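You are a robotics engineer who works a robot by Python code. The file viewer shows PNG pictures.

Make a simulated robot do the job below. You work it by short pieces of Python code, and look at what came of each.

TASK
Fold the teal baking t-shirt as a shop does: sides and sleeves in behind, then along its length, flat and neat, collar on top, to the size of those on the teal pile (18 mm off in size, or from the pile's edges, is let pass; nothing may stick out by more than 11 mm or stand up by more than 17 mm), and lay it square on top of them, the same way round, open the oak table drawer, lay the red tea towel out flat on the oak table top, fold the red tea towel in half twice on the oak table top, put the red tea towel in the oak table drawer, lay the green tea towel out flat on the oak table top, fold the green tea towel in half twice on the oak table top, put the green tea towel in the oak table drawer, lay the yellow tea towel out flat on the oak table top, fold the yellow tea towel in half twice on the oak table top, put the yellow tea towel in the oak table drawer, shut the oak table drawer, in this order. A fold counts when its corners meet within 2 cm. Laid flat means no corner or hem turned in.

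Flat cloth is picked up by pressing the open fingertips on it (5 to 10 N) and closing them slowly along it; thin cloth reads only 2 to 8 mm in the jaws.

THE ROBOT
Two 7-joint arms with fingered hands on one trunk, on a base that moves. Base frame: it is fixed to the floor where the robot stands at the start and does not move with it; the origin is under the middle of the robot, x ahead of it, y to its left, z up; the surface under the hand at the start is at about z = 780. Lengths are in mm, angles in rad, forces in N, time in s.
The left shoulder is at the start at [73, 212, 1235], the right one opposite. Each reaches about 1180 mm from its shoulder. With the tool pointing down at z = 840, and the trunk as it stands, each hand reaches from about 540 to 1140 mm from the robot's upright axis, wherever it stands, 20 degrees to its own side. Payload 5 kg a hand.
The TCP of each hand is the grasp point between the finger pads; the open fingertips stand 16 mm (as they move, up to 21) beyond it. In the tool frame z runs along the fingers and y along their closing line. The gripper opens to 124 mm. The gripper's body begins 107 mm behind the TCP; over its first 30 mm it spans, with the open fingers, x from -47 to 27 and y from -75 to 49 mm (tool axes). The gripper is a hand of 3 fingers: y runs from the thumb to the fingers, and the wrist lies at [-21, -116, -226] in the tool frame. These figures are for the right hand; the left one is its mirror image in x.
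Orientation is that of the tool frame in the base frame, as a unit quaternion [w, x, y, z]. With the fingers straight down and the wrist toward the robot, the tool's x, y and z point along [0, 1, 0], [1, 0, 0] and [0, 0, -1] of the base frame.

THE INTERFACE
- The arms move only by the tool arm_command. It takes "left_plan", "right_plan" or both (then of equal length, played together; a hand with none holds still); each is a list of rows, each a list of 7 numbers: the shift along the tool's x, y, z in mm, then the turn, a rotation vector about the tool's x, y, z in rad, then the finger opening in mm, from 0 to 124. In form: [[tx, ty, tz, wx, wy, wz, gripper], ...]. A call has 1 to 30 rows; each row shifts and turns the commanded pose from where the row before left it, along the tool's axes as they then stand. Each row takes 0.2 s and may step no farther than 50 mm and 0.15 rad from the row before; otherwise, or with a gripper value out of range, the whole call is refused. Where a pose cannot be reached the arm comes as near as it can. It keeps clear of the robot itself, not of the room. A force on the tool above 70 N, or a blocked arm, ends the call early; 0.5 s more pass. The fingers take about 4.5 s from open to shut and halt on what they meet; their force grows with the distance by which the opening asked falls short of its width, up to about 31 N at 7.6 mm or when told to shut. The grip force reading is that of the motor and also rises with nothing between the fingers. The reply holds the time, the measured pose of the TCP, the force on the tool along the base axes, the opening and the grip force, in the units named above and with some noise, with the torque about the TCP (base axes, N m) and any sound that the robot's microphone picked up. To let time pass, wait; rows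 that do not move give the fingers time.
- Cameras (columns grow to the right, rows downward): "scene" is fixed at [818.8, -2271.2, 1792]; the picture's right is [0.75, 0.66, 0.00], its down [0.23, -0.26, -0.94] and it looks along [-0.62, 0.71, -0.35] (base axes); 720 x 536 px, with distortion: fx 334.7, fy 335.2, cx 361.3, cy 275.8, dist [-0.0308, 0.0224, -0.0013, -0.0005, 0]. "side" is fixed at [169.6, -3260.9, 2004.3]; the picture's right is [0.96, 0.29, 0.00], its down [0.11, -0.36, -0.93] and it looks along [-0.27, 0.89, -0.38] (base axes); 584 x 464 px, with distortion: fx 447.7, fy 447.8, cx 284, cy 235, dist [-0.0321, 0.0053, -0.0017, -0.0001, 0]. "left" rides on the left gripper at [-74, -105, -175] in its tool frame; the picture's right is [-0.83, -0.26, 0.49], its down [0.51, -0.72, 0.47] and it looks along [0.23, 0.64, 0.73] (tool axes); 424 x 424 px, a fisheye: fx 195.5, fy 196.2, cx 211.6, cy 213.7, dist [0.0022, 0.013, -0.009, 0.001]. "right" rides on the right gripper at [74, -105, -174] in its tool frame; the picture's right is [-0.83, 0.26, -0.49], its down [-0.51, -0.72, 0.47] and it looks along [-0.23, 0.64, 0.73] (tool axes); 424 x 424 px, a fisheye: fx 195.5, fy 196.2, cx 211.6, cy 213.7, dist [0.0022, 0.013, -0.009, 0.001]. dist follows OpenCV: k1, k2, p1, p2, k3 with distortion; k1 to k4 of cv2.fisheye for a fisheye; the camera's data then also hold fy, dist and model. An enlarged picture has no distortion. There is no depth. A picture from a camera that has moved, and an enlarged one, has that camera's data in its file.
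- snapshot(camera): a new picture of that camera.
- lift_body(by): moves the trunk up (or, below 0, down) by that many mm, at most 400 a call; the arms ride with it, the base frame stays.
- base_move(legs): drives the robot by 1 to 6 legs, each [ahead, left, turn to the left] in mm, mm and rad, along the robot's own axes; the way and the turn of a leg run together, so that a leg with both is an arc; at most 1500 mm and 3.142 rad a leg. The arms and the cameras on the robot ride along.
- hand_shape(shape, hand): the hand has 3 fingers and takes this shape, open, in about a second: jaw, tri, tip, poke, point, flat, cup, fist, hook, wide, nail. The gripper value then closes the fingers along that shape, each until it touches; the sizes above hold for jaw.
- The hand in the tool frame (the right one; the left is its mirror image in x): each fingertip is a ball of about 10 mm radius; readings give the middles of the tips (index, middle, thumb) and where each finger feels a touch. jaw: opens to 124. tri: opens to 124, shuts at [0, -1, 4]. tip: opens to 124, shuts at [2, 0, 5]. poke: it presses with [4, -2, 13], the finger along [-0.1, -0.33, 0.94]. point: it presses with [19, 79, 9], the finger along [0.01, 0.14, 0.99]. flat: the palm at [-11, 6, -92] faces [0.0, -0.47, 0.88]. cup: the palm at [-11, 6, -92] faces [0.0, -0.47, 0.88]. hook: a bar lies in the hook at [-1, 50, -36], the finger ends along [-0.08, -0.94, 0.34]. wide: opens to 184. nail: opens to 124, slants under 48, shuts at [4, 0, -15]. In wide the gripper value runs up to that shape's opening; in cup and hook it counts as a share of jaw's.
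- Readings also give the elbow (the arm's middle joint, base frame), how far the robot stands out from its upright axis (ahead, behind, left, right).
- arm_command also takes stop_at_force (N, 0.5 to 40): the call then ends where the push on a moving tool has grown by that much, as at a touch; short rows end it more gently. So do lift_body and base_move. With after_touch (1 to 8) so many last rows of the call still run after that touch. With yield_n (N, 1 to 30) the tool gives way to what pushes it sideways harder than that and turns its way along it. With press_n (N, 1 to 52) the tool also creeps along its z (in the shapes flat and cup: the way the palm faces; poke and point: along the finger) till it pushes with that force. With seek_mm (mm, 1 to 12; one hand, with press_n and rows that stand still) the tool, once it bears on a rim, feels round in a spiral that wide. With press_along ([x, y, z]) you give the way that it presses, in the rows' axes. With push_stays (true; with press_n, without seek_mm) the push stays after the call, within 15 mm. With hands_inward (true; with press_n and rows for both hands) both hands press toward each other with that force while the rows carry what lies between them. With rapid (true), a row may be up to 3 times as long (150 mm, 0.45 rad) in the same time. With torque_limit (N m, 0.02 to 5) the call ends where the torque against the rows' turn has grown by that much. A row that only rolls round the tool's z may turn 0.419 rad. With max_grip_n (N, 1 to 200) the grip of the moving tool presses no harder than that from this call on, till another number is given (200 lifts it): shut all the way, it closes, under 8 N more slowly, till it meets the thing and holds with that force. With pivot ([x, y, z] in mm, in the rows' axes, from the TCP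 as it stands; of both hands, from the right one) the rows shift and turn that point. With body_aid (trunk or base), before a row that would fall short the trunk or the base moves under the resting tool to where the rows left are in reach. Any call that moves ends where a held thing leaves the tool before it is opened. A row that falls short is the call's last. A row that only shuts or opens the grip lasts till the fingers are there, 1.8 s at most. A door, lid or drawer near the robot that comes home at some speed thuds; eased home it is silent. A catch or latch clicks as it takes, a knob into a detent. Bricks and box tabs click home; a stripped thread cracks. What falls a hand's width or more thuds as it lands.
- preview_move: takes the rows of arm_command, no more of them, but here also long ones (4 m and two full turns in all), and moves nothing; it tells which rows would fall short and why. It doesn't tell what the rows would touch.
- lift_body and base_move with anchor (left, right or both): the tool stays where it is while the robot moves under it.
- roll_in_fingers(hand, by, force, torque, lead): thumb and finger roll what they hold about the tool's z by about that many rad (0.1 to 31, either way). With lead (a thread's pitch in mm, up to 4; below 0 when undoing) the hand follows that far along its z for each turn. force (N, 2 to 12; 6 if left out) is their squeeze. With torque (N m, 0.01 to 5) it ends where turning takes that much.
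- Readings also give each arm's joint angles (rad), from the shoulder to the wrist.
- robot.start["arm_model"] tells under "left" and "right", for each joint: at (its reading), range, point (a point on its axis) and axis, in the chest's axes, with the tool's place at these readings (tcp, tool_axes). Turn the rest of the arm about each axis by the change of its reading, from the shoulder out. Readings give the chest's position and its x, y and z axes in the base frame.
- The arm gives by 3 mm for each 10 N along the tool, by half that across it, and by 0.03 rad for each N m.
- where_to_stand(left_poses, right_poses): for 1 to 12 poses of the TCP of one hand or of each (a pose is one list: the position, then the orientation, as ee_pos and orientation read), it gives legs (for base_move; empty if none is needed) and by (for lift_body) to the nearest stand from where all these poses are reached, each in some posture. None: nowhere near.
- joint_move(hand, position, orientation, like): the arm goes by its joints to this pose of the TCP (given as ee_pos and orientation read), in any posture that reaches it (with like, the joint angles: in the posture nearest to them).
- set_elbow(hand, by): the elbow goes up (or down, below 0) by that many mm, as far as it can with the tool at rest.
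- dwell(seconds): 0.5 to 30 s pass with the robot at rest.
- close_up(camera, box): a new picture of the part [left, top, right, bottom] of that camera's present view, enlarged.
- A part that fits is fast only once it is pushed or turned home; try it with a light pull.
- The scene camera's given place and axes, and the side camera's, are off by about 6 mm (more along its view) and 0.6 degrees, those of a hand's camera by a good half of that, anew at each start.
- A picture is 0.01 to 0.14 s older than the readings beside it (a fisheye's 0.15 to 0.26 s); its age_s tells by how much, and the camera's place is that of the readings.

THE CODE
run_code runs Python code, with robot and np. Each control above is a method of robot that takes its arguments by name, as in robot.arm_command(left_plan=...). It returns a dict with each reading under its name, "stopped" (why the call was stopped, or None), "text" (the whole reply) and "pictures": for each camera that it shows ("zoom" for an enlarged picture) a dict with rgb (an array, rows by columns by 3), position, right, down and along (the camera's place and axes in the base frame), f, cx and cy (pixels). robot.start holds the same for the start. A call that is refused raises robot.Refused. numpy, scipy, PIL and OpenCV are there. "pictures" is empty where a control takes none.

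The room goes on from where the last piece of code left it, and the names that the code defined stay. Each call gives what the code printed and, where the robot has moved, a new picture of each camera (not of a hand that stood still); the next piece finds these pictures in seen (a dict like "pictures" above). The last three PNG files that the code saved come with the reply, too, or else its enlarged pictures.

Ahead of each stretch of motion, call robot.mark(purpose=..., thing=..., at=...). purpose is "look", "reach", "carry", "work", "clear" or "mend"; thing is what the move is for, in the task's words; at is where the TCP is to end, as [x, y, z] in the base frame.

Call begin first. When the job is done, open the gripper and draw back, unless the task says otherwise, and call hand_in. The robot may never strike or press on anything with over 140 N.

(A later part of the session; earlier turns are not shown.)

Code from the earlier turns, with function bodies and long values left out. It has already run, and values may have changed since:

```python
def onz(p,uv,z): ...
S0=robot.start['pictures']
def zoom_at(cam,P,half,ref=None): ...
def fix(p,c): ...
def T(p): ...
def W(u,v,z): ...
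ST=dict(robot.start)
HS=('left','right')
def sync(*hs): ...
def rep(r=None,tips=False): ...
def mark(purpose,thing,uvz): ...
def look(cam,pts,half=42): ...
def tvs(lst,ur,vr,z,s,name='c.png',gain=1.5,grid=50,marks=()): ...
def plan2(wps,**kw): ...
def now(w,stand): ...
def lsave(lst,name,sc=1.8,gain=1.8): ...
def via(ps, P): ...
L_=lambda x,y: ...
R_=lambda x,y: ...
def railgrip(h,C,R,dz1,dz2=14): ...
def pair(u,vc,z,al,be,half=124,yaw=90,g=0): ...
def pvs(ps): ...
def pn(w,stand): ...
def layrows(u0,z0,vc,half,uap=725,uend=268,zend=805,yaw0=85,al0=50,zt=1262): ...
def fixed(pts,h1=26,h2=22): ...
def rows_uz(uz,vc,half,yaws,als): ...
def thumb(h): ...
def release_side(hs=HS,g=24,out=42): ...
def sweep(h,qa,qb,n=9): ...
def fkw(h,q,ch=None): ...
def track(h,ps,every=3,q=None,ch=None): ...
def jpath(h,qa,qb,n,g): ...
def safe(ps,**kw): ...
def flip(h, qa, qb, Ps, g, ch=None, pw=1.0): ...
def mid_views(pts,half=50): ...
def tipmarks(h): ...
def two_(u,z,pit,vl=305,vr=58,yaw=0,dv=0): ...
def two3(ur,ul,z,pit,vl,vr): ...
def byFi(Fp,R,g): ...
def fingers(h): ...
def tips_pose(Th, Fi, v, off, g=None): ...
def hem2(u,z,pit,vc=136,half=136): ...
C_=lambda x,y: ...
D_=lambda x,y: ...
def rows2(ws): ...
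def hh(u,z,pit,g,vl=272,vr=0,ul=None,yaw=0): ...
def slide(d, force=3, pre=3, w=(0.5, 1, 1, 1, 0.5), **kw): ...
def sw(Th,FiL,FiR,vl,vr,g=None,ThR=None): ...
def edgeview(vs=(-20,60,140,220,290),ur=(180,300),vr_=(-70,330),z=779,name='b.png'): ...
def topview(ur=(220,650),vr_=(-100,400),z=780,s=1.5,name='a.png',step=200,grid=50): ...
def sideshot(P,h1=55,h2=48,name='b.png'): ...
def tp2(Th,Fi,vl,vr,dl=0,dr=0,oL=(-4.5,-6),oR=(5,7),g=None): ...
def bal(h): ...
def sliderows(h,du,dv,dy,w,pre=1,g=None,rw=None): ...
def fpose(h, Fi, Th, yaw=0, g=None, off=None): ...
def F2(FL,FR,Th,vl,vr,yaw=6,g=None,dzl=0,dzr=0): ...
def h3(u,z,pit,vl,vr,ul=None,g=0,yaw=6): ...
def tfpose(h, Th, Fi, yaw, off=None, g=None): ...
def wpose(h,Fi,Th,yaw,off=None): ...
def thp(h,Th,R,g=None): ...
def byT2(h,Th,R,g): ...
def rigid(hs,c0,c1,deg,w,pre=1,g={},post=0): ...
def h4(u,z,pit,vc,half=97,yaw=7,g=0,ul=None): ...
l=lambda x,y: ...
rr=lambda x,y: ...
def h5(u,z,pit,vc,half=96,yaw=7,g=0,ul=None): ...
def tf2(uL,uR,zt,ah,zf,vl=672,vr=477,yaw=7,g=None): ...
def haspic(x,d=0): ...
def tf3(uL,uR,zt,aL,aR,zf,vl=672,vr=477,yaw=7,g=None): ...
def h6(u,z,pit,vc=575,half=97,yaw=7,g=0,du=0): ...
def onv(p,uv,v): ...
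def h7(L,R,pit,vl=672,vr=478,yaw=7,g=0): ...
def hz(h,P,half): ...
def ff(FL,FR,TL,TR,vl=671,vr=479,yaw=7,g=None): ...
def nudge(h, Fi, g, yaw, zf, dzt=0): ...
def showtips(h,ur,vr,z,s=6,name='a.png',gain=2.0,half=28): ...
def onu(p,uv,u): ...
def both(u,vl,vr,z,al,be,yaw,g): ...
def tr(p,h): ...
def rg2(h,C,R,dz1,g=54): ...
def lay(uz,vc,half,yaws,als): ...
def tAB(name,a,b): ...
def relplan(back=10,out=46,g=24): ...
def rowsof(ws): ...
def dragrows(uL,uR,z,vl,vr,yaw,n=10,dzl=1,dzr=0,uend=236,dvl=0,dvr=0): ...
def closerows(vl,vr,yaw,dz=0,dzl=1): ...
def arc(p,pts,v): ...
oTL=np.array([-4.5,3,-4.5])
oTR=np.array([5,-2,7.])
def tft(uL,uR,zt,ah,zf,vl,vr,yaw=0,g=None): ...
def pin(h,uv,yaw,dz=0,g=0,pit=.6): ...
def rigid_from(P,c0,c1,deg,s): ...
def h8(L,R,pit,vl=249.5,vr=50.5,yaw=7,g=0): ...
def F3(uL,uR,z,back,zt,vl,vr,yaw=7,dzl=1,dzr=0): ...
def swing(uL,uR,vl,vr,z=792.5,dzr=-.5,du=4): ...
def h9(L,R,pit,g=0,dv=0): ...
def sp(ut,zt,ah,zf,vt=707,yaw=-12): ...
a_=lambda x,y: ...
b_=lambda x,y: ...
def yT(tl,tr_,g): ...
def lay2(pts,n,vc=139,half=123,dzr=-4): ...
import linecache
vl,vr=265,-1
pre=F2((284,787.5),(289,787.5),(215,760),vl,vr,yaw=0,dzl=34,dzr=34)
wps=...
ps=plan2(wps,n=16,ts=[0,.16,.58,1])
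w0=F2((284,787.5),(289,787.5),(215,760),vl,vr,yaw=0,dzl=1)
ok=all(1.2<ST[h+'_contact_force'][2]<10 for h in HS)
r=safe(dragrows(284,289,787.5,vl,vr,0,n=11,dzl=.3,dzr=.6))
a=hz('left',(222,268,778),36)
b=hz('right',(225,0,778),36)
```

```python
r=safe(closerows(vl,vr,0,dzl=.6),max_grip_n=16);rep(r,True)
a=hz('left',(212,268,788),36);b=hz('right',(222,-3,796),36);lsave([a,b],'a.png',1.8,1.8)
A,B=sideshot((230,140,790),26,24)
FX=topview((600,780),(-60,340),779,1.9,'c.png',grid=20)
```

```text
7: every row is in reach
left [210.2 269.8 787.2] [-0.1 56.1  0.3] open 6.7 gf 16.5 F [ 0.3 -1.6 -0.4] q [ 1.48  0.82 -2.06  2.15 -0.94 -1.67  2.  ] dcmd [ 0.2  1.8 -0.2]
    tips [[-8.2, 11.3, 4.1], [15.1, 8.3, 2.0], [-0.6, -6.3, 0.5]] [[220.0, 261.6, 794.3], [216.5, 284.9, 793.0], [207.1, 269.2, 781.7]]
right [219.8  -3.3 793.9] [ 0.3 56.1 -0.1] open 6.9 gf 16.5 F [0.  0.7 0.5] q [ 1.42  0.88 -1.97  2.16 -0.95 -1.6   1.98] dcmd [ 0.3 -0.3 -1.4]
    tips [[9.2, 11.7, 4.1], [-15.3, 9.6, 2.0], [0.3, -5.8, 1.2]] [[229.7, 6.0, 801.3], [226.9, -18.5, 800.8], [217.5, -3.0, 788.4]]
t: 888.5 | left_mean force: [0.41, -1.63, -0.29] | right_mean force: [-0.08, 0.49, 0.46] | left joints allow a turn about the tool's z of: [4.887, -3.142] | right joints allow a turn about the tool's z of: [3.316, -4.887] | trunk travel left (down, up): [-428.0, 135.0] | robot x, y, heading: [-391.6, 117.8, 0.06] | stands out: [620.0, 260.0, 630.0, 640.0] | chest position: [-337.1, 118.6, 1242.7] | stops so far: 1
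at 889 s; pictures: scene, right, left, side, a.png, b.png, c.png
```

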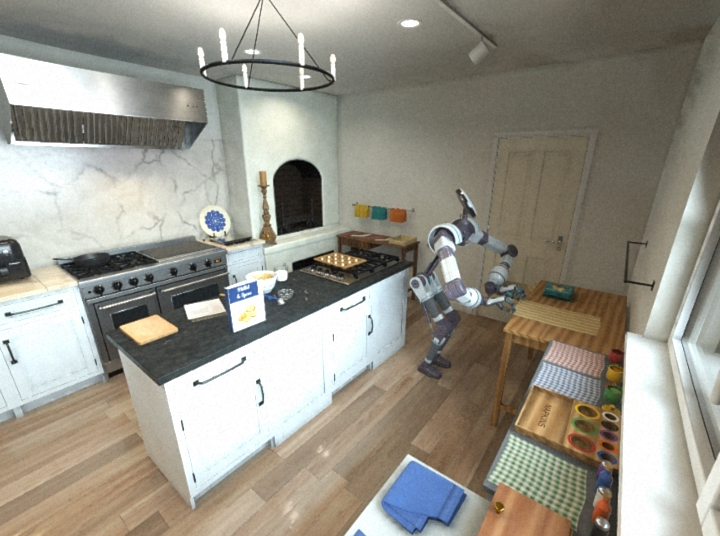

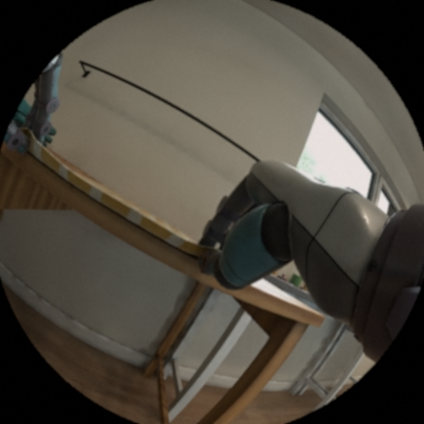

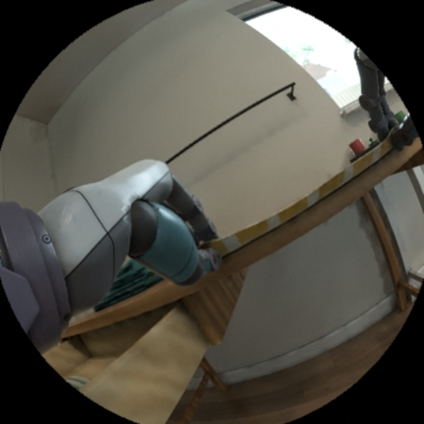

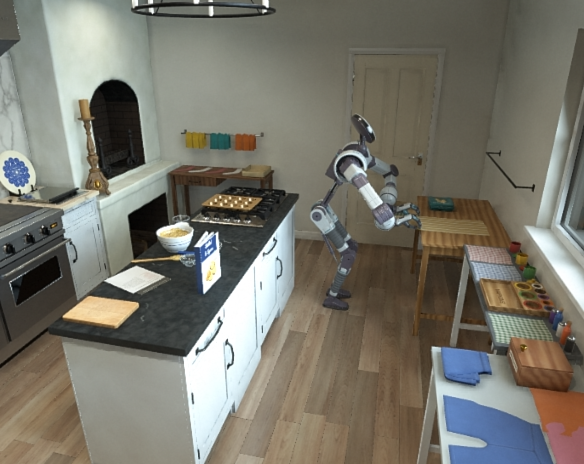

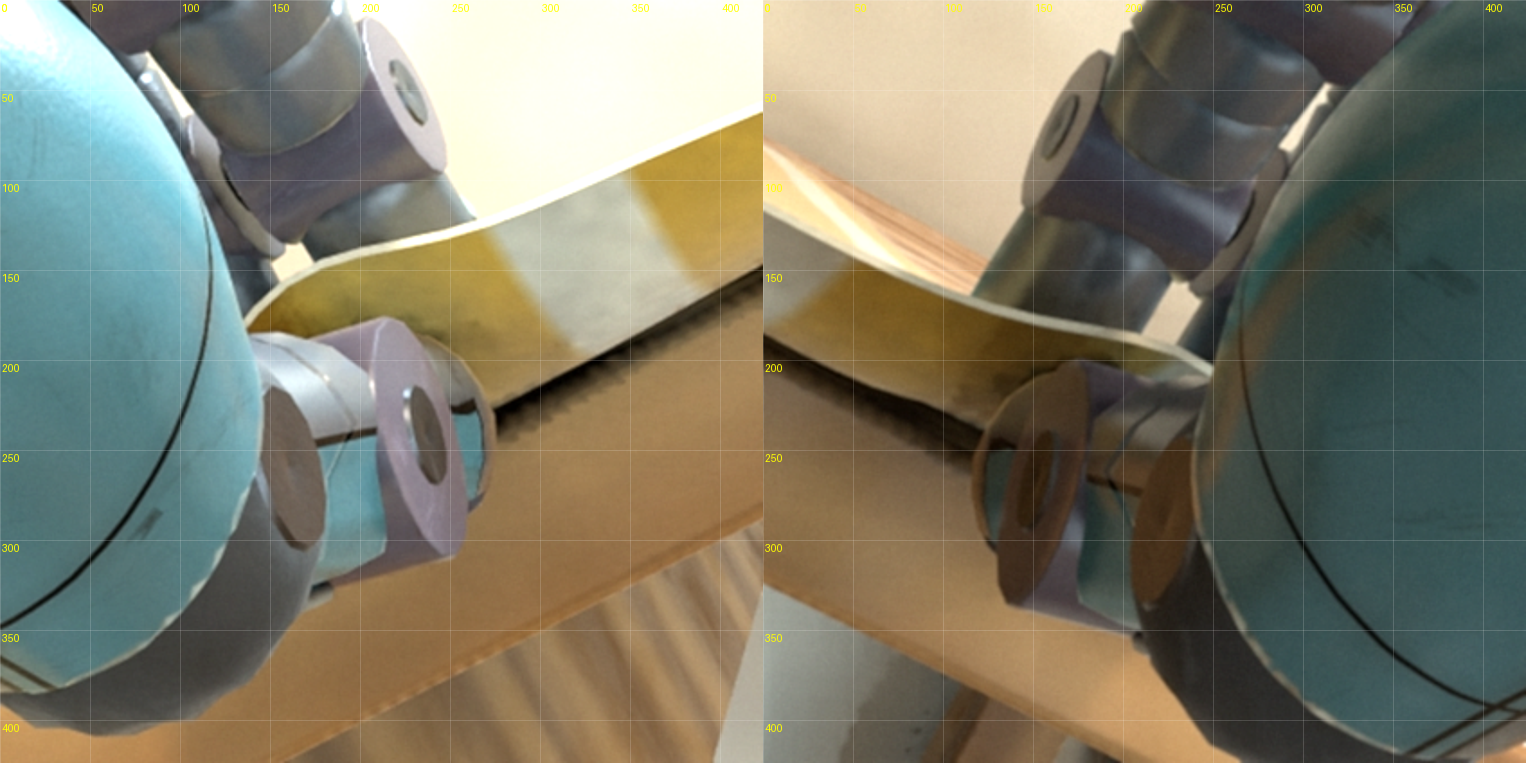

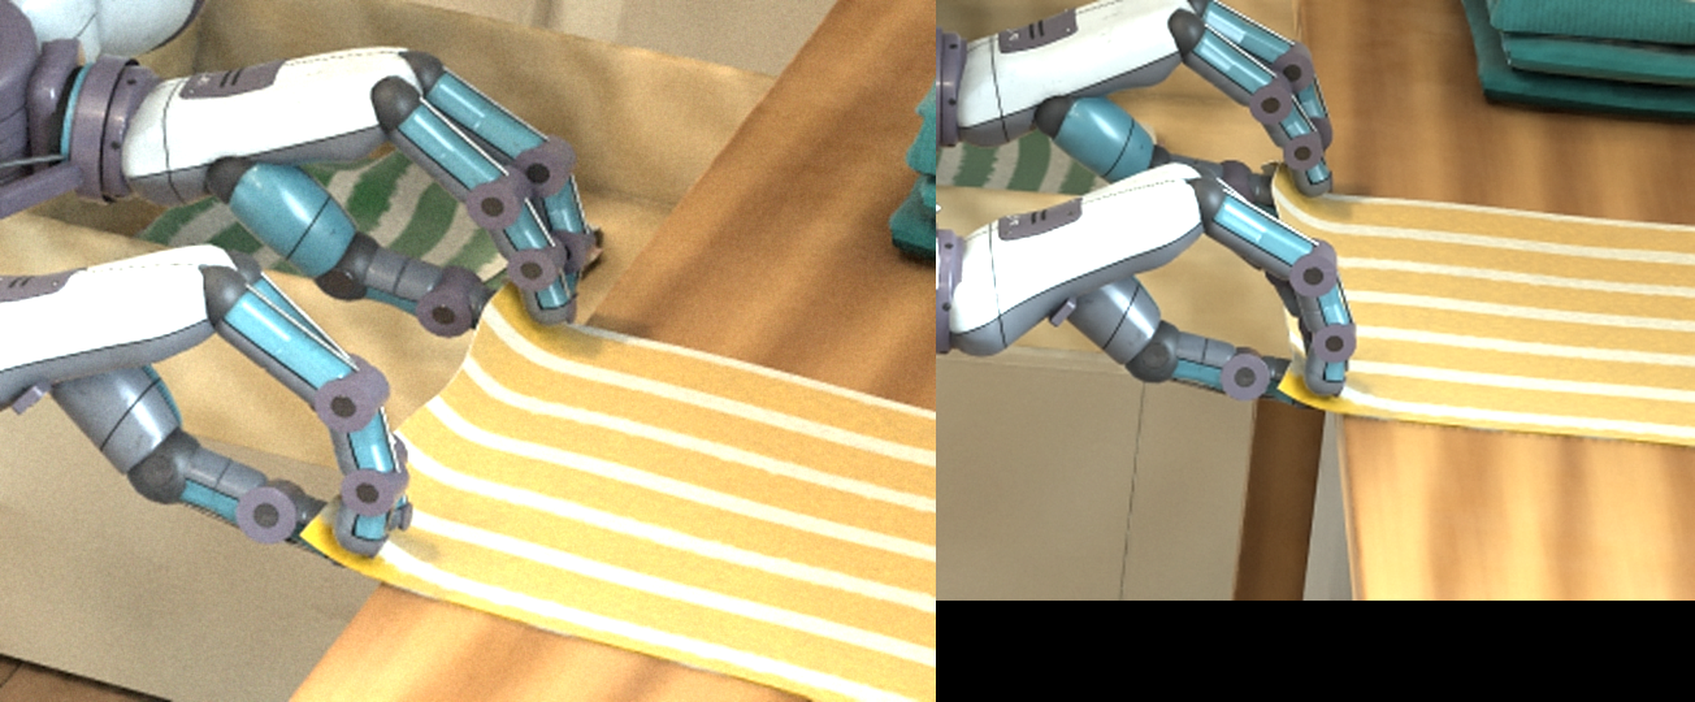

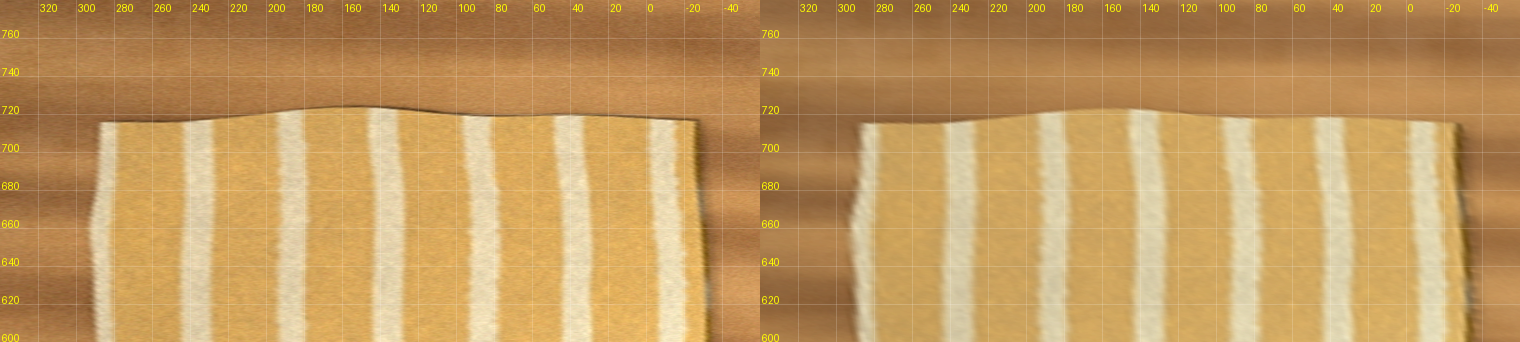

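```python
kw=dict(vl=267.5,vr=-2.5)
wps=[hh(213,840,32,0,**kw),hh(216,920,8,0,**kw),hh(226,1017,-10,0,**kw),hh(272,1020,-10,0,**kw)]
ps=plan2(wps,n=17)
mark('work','yellow tea towel',wps[-1]['right'][0])
r=safe(ps);rep(r)
A,B=sideshot((400,140,860),50,44)
FX=topview((260,680),(-60,340),779,1.7,'a.png',grid=20)
```

```text
17: every row is in reach
left [ 268.5  269.  1017. ] [ -0.1 -10.1  -0.1] open 6.6 gf 15.7 F [-0.1 -1.3 -0.8] q [ 2.14  0.88 -1.61  2.13  1.18 -1.42  1.28] dcmd [ 1.   1.5 -0. ]
right [ 276.8   -2.2 1023.5] [  0.  -10.1  -0.2] open 3.5 gf 16.2 F [-0.1  0.1  0.3] q [ 2.09  0.9  -1.53  2.11  1.18 -1.45  1.23] dcmd [-0.2  0.3 -1. ]
t: 892.4 | left joints allow a turn about the tool's z of: [4.014, -2.269] | right joints allow a turn about the tool's z of: [2.269, -3.84] | trunk travel left (down, up): [-428.0, 135.0] | robot x, y, heading: [-391.6, 117.8, 0.06] | stands out: [730.0, 260.0, 630.0, 640.0] | chest position: [-336.9, 118.8, 1242.3] | stops so far: 1
at 893 s; pictures: scene, right, left, side, b.png, a.png
```

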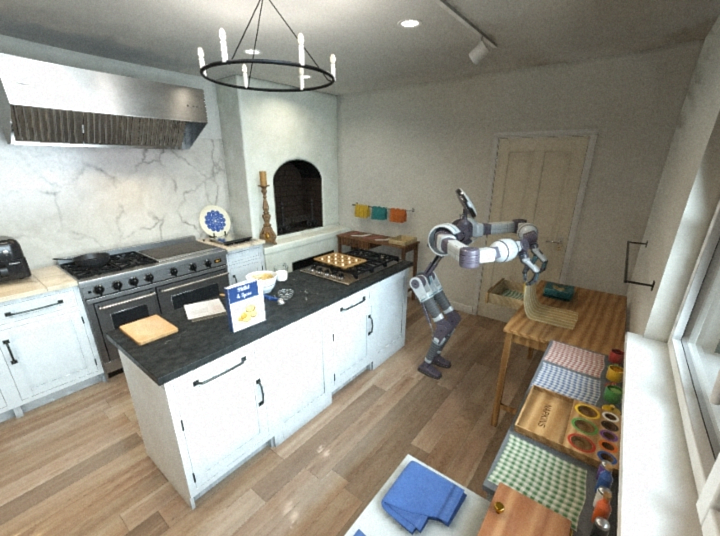

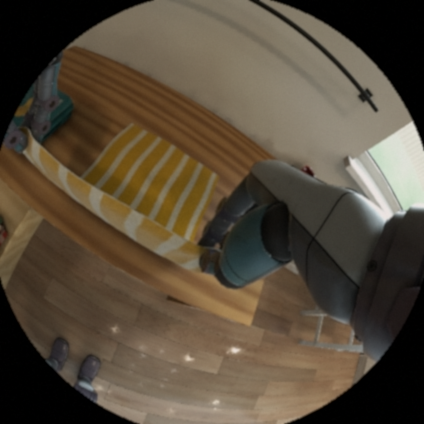

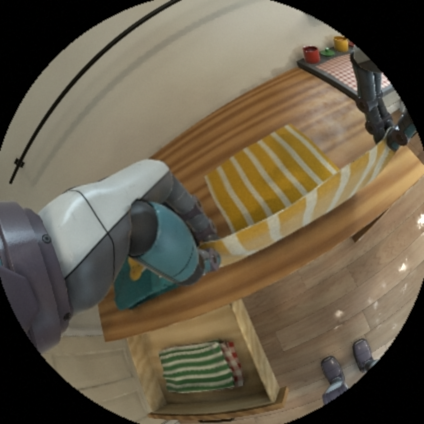

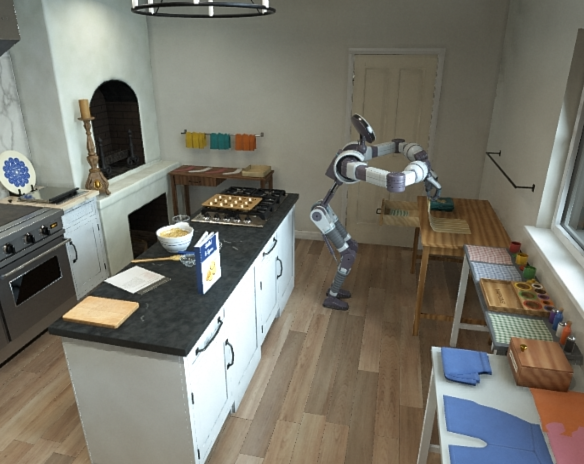

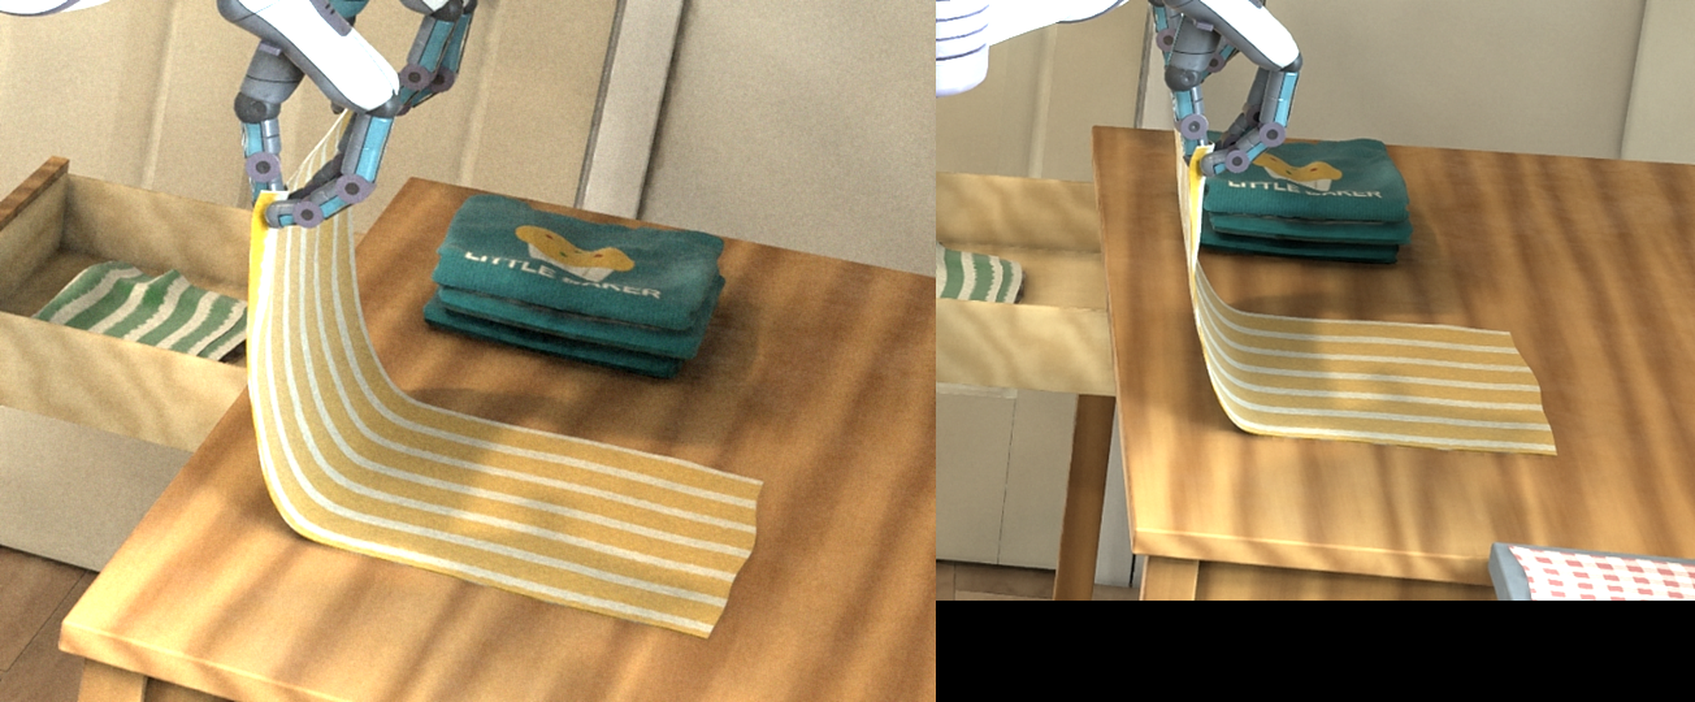

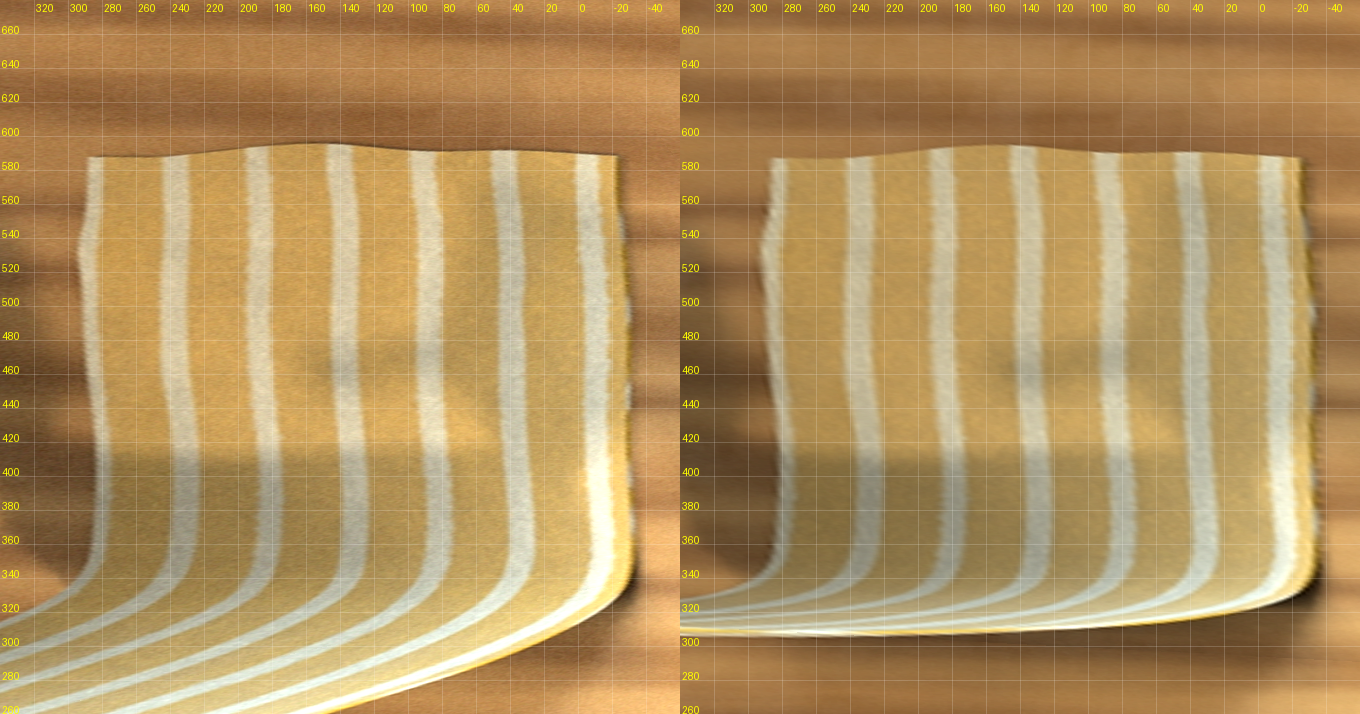

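```python
import linecache
ks=sorted([k for k in linecache.cache if k.startswith('code')],key=lambda s:int(s[4:]))
print(ks[-12:])
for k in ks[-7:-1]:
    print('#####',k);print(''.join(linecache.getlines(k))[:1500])
rep()
FX=topview((220,650),(-100,380),780,1.5)
A,B=sideshot((420,130,880),60,60)
```

```text
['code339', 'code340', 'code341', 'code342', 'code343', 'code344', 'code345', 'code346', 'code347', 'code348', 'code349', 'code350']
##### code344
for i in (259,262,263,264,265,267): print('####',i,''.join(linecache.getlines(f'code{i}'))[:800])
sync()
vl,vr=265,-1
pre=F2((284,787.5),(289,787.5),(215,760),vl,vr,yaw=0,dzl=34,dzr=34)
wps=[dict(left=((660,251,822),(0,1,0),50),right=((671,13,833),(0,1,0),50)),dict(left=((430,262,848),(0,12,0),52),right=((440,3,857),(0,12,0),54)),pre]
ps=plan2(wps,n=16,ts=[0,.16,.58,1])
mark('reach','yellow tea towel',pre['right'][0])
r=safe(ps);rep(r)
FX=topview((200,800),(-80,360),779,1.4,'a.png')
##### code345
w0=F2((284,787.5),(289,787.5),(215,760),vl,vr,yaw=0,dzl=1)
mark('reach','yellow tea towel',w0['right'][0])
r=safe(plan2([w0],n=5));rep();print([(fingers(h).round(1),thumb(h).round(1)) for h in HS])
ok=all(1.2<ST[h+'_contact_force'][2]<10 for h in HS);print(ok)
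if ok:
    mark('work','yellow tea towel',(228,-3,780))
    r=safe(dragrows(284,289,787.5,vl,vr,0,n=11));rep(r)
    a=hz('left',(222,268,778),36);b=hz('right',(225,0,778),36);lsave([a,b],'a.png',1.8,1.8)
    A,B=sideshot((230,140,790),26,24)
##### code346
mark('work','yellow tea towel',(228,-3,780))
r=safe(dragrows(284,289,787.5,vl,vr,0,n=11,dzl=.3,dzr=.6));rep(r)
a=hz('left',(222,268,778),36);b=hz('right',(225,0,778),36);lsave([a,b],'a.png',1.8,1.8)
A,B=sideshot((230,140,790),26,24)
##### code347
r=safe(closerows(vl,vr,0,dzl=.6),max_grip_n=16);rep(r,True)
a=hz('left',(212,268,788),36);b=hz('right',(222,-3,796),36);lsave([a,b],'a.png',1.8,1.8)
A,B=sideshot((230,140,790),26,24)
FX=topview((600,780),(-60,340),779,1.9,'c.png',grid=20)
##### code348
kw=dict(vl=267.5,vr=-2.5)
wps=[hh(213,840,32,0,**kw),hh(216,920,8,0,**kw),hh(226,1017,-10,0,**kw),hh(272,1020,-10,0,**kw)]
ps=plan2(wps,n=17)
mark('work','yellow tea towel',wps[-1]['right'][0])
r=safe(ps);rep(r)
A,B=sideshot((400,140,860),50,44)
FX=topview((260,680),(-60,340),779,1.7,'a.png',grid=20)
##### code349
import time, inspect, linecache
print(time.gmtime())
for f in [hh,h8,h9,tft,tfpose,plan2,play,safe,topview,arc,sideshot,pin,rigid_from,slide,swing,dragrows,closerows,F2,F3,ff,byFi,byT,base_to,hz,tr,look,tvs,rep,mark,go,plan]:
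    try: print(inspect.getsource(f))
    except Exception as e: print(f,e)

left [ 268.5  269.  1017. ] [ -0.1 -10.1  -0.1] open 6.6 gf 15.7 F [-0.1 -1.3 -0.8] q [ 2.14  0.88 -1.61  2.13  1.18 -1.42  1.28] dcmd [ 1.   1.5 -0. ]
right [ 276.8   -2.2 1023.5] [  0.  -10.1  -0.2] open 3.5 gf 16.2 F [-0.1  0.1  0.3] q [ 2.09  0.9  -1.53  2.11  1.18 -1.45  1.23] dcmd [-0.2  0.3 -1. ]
at 893 s; pictures: a.png, b.png
```

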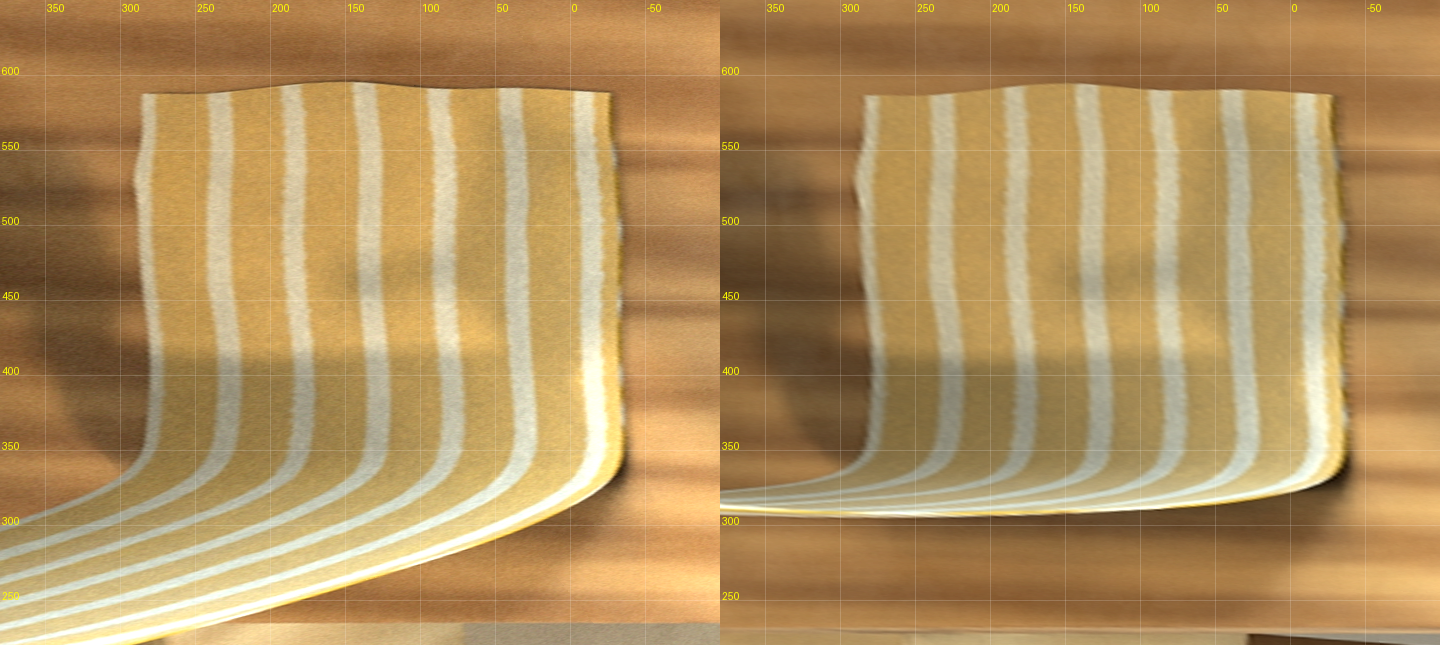

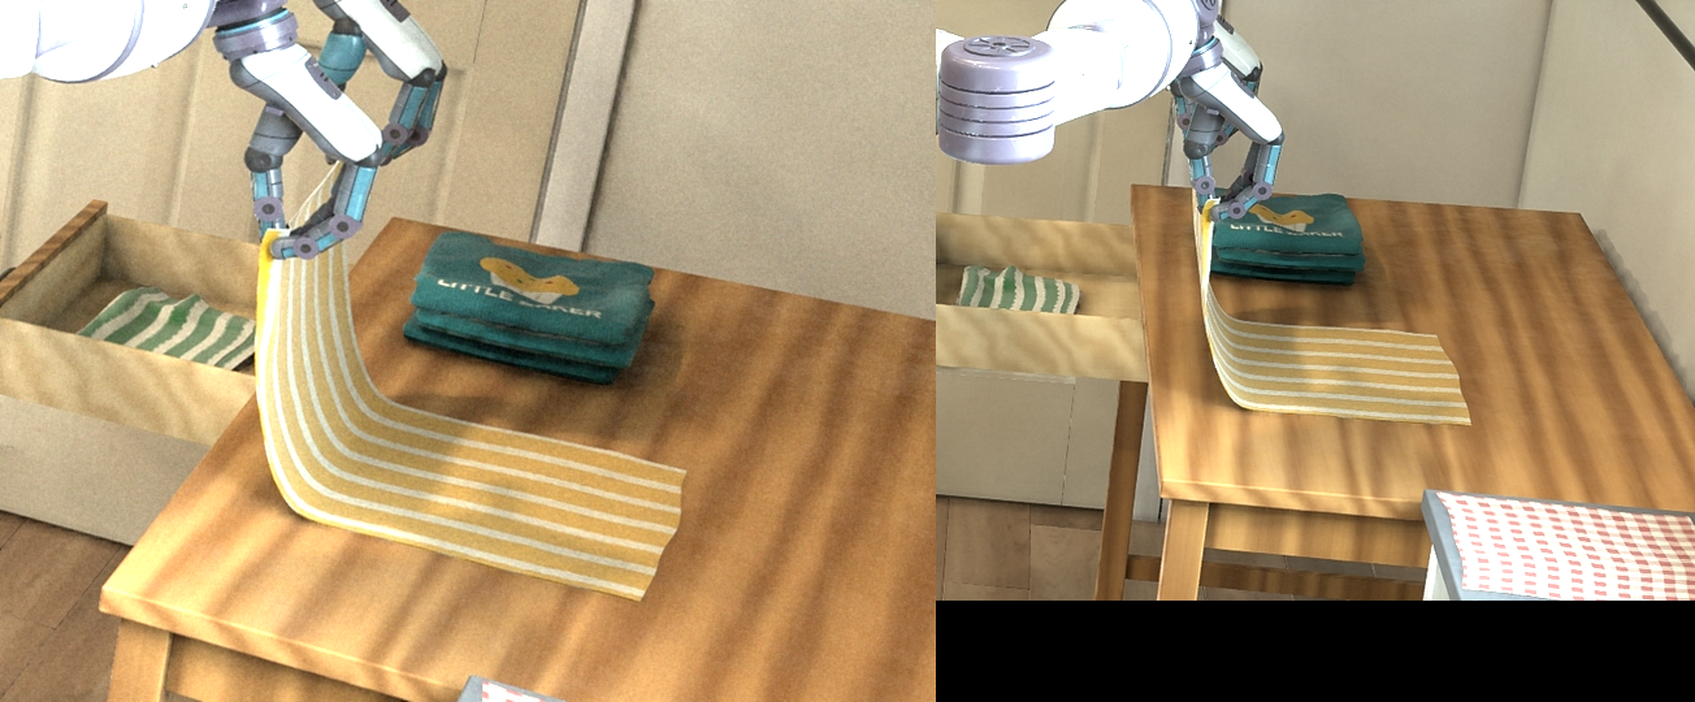

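```python
sync()
kw=dict(vl=268.5,vr=-1.5)
wps=[hh(350,1000,-15,0,vl=268,vr=-2),hh(432,927,-19,0,**kw),hh(498,860,-20,0,**kw),hh(538,820,-20,0,**kw)]
ps=plan2(wps,n=13)
mark('work','yellow tea towel',(563,-2,807))
r=safe(ps);rep(r)
FX=topview((280,640),(-80,360),781,1.8,'a.png')
sd=fix(zoom_at('side',W(530,130,800),9,S0['side']),'side');lsave([sd],'b.png',2.6,1.5)
pts=[W(550,v,790) for v in(0,135,270)]
LL=look('left',pts[1:],45);LR=look('right',pts[:2],45)
tvs([LL,LR],(440,640),(-60,320),778,2.3,'c.png',gain=1.6,grid=20)
```

```text
13: every row is in reach
left [533.1 268.5 817. ] [ -0.2 -19.9   0.1] open 6.2 gf 16.2 F [-0.6 -0.5 -1. ] q [ 1.89  0.43 -1.64  1.05  1.32 -1.14  0.69] dcmd [-0.4 -0.   0. ]
right [543.1  -1.  825. ] [  0.1 -19.9   0.3] open 2.2 gf 15.7 F [-0.3 -0.6  0.1] q [ 1.87  0.43 -1.57  1.02  1.29 -1.17  0.65] dcmd [0.1 0.5 0.5]
t: 896.2 | left joints allow a turn about the tool's z of: [1.047, -1.222] | right joints allow a turn about the tool's z of: [1.222, -1.047] | trunk travel left (down, up): [-428.0, 135.0] | robot x, y, heading: [-391.7, 117.8, 0.06] | stands out: [1010.0, 260.0, 460.0, 460.0] | chest position: [-337.3, 118.6, 1242.7] | stops so far: 1
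at 896 s; pictures: scene, right, left, side, a.png, b.png, c.png
```

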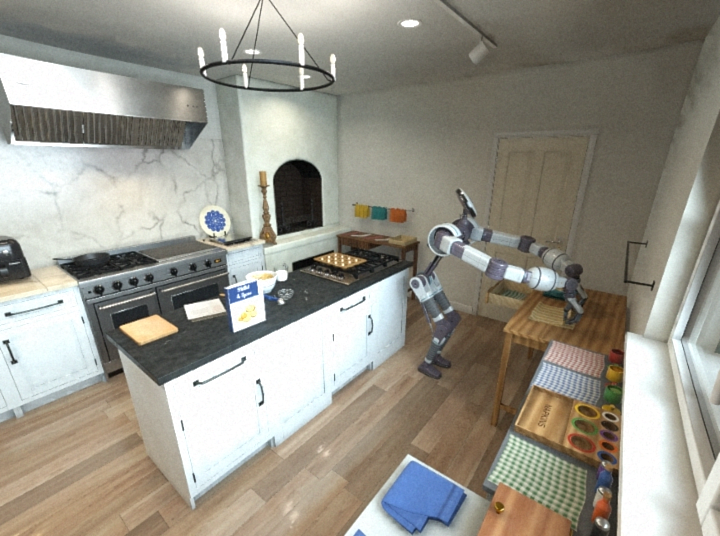

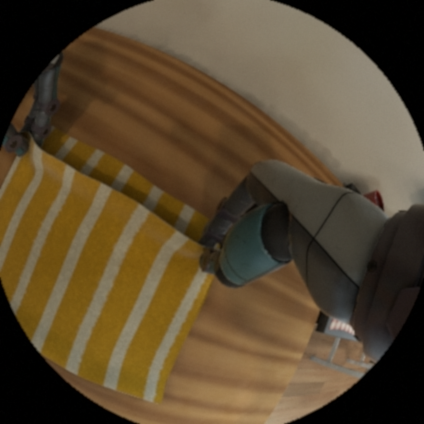

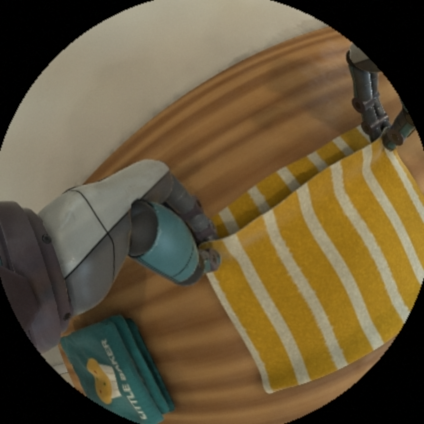

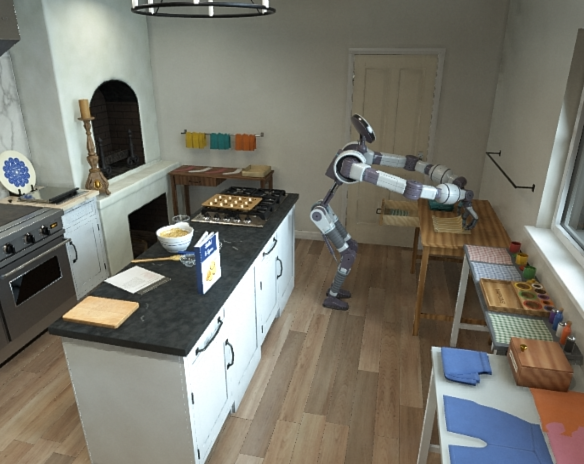

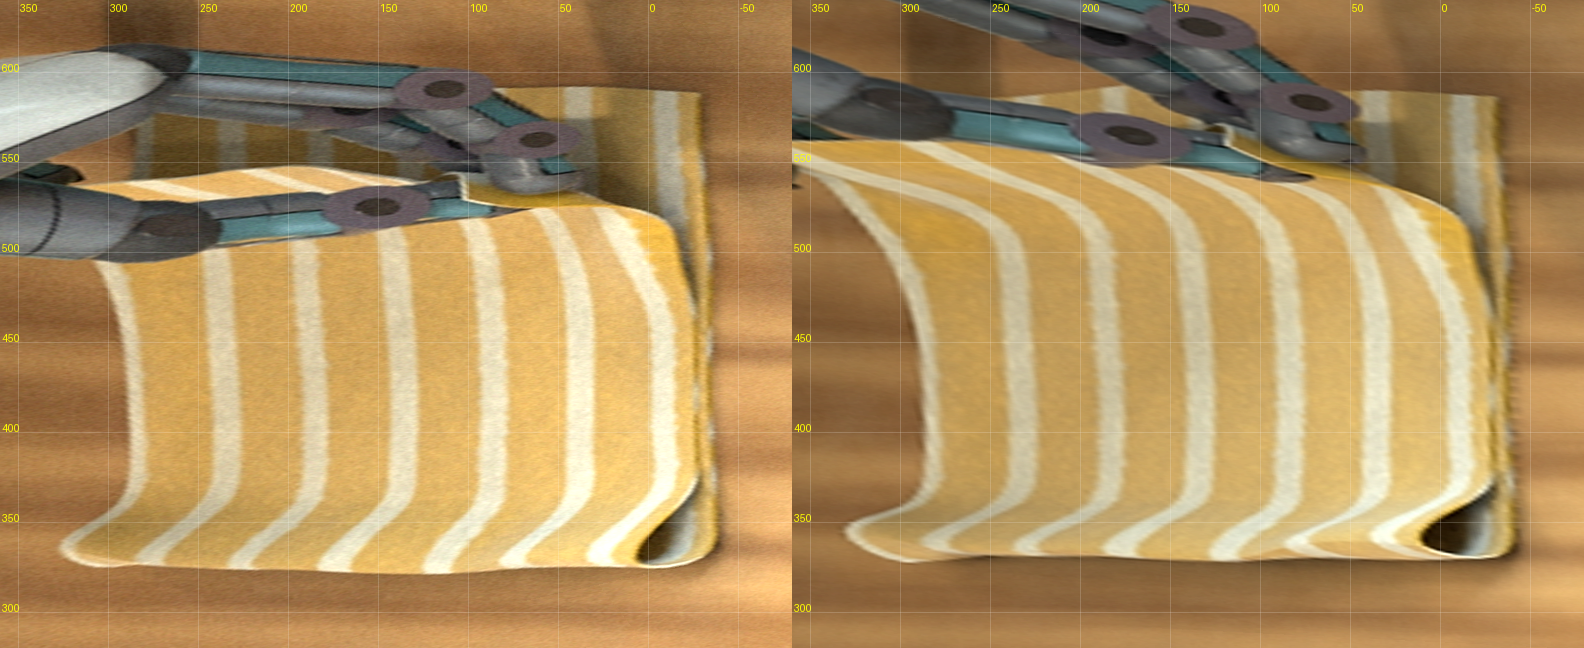

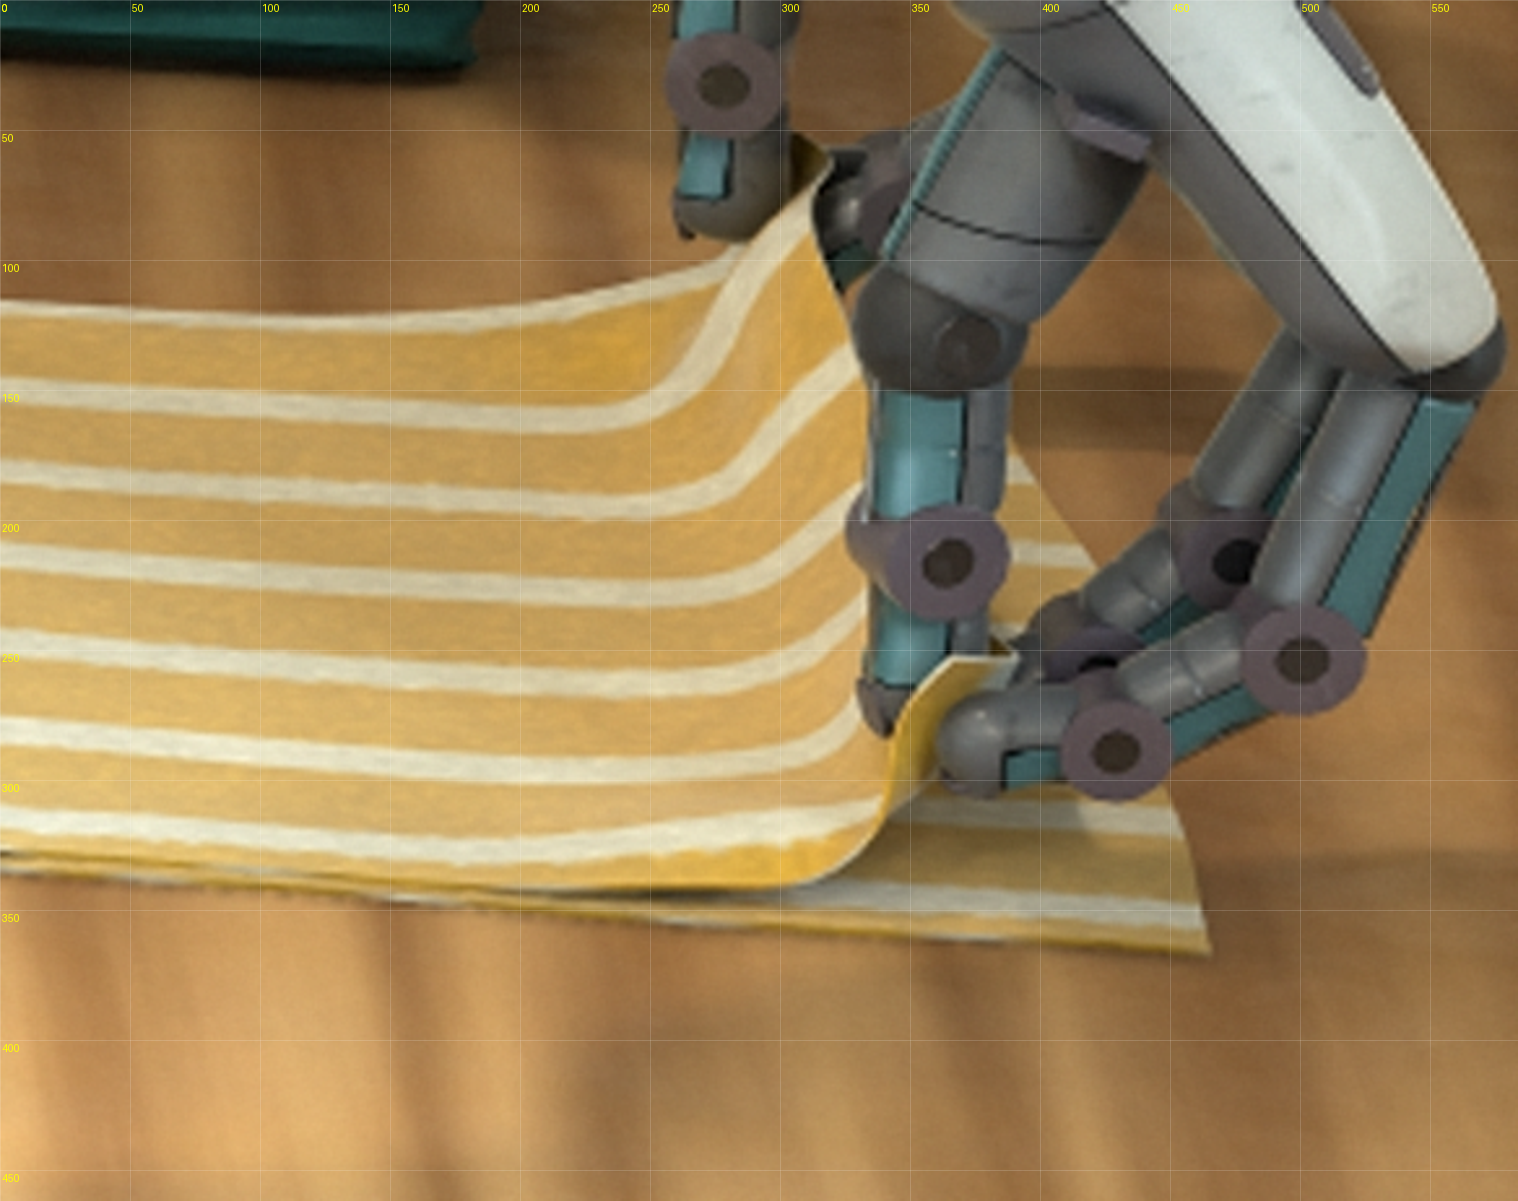

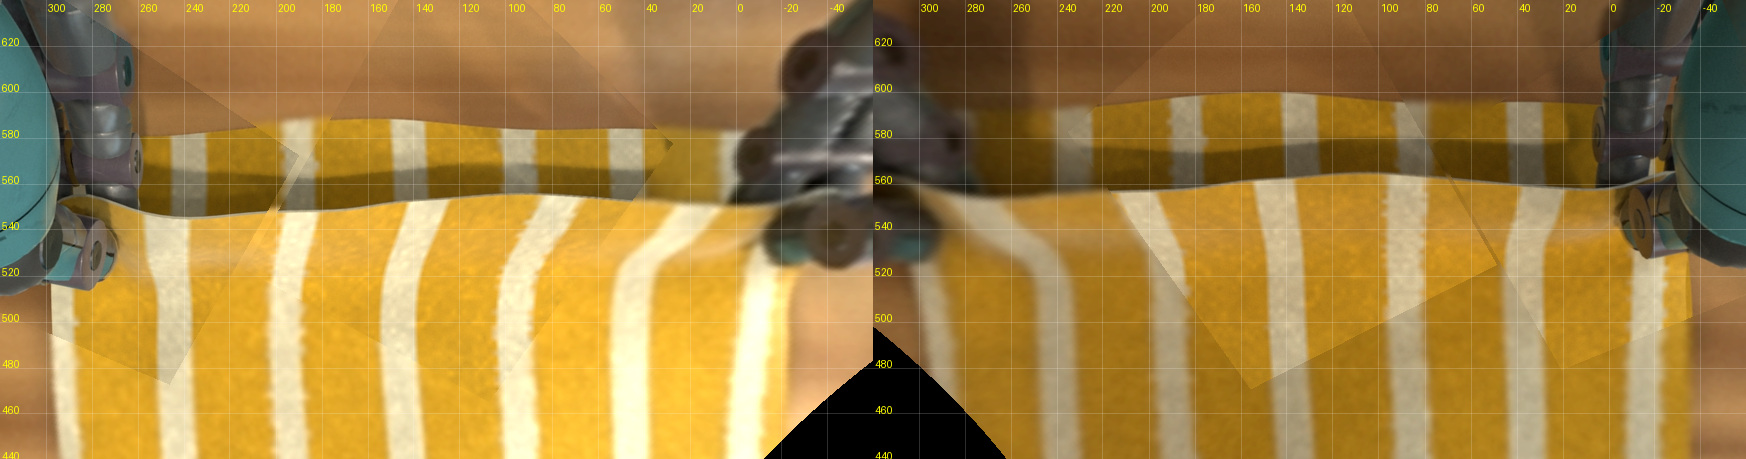

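```python
arc(sd,[(200,340),(300,340),(325,332),(340,310),(348,280),(365,253)],-27)
arc(sd,[(150,119),(200,116),(250,104),(280,95),(295,75),(305,52)],289)
arc(sd,[(150,188),(250,195),(280,187),(300,163),(328,135)],190)
arc(sd,[(150,152),(230,161),(262,153),(285,115),(311,80)],240)
print(T(onz(sd,(466,366),779)).round())
print(thumb('left')-oTL,thumb('right')-oTR)
```

```text
[[466.0, 782.0], [511.0, 786.0], [522.0, 791.0], [527.0, 803.0], [529.0, 819.0], [534.0, 833.0]] lands at 568
[[472.0, 784.0], [497.0, 788.0], [520.0, 797.0], [534.0, 803.0], [540.0, 814.0], [543.0, 827.0]] lands at 564
[[463.0, 781.0], [512.0, 781.0], [526.0, 787.0], [534.0, 801.0], [545.0, 817.0]] lands at 562
[[468.0, 783.0], [507.0, 781.0], [522.0, 787.0], [531.0, 809.0], [541.0, 829.0]] lands at 569
[588. -25. 779.]
[531.51277098 264.91347258 823.17188624] [534.4836165    1.14531353 818.65931691]
at 896 s; pictures: none, as the robot has not moved
```

```python
wps=[hh(552,817,-20,0,**kw),hh(562,803,-20,0,**kw)]
r=safe(plan2(wps,n=5));rep(r,True)
sd=fix(zoom_at('side',W(530,130,800),9,S0['side']),'side');lsave([sd],'a.png',2.6,1.5)
FX=topview((280,640),(-80,360),781,1.8,'b.png')
pts=[W(560,v,790) for v in(0,135,270)]
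LL=look('left',pts[1:],45);LR=look('right',pts[:2],45)
tvs([LL,LR],(440,640),(-60,320),778,2.3,'c.png',gain=1.6,grid=20)
```

```text
5: every row is in reach
left [556.7 268.7 800. ] [ -0.3 -19.8   0.1] open 6.2 gf 15.9 F [-0.2 -0.6 -0.4] q [ 1.86  0.36 -1.62  0.91  1.33 -1.11  0.61] dcmd [-0.8  0.2  0. ]
    tips [[-8.2, 11.3, 4.1], [15.1, 8.3, 2.0], [-0.6, -6.3, 0.5]] [[565.9, 260.5, 792.3], [563.9, 283.8, 795.3], [550.6, 268.1, 801.7]]
right [567.3  -1.5 807.9] [ -0.  -19.9   0.3] open 2.2 gf 15.7 F [-0.2 -0.6  0.5] q [ 1.84  0.36 -1.55  0.87  1.3  -1.14  0.56] dcmd [0.3 0.  0.4]
    tips [[9.2, 10.8, 4.2], [-15.2, 6.6, 3.2], [0.1, -3.6, 0.6]] [[576.0, 7.7, 800.3], [572.4, -16.7, 802.6], [563.7, -1.4, 808.6]]
t: 897.9 | left joints allow a turn about the tool's z of: [0.873, -1.047] | right joints allow a turn about the tool's z of: [1.047, -0.873] | trunk travel left (down, up): [-428.0, 135.0] | robot x, y, heading: [-391.6, 117.8, 0.06] | stands out: [1040.0, 260.0, 430.0, 420.0] | chest position: [-337.1, 118.7, 1242.7] | stops so far: 1
at 898 s; pictures: scene, right, left, side, a.png, b.png, c.png
```

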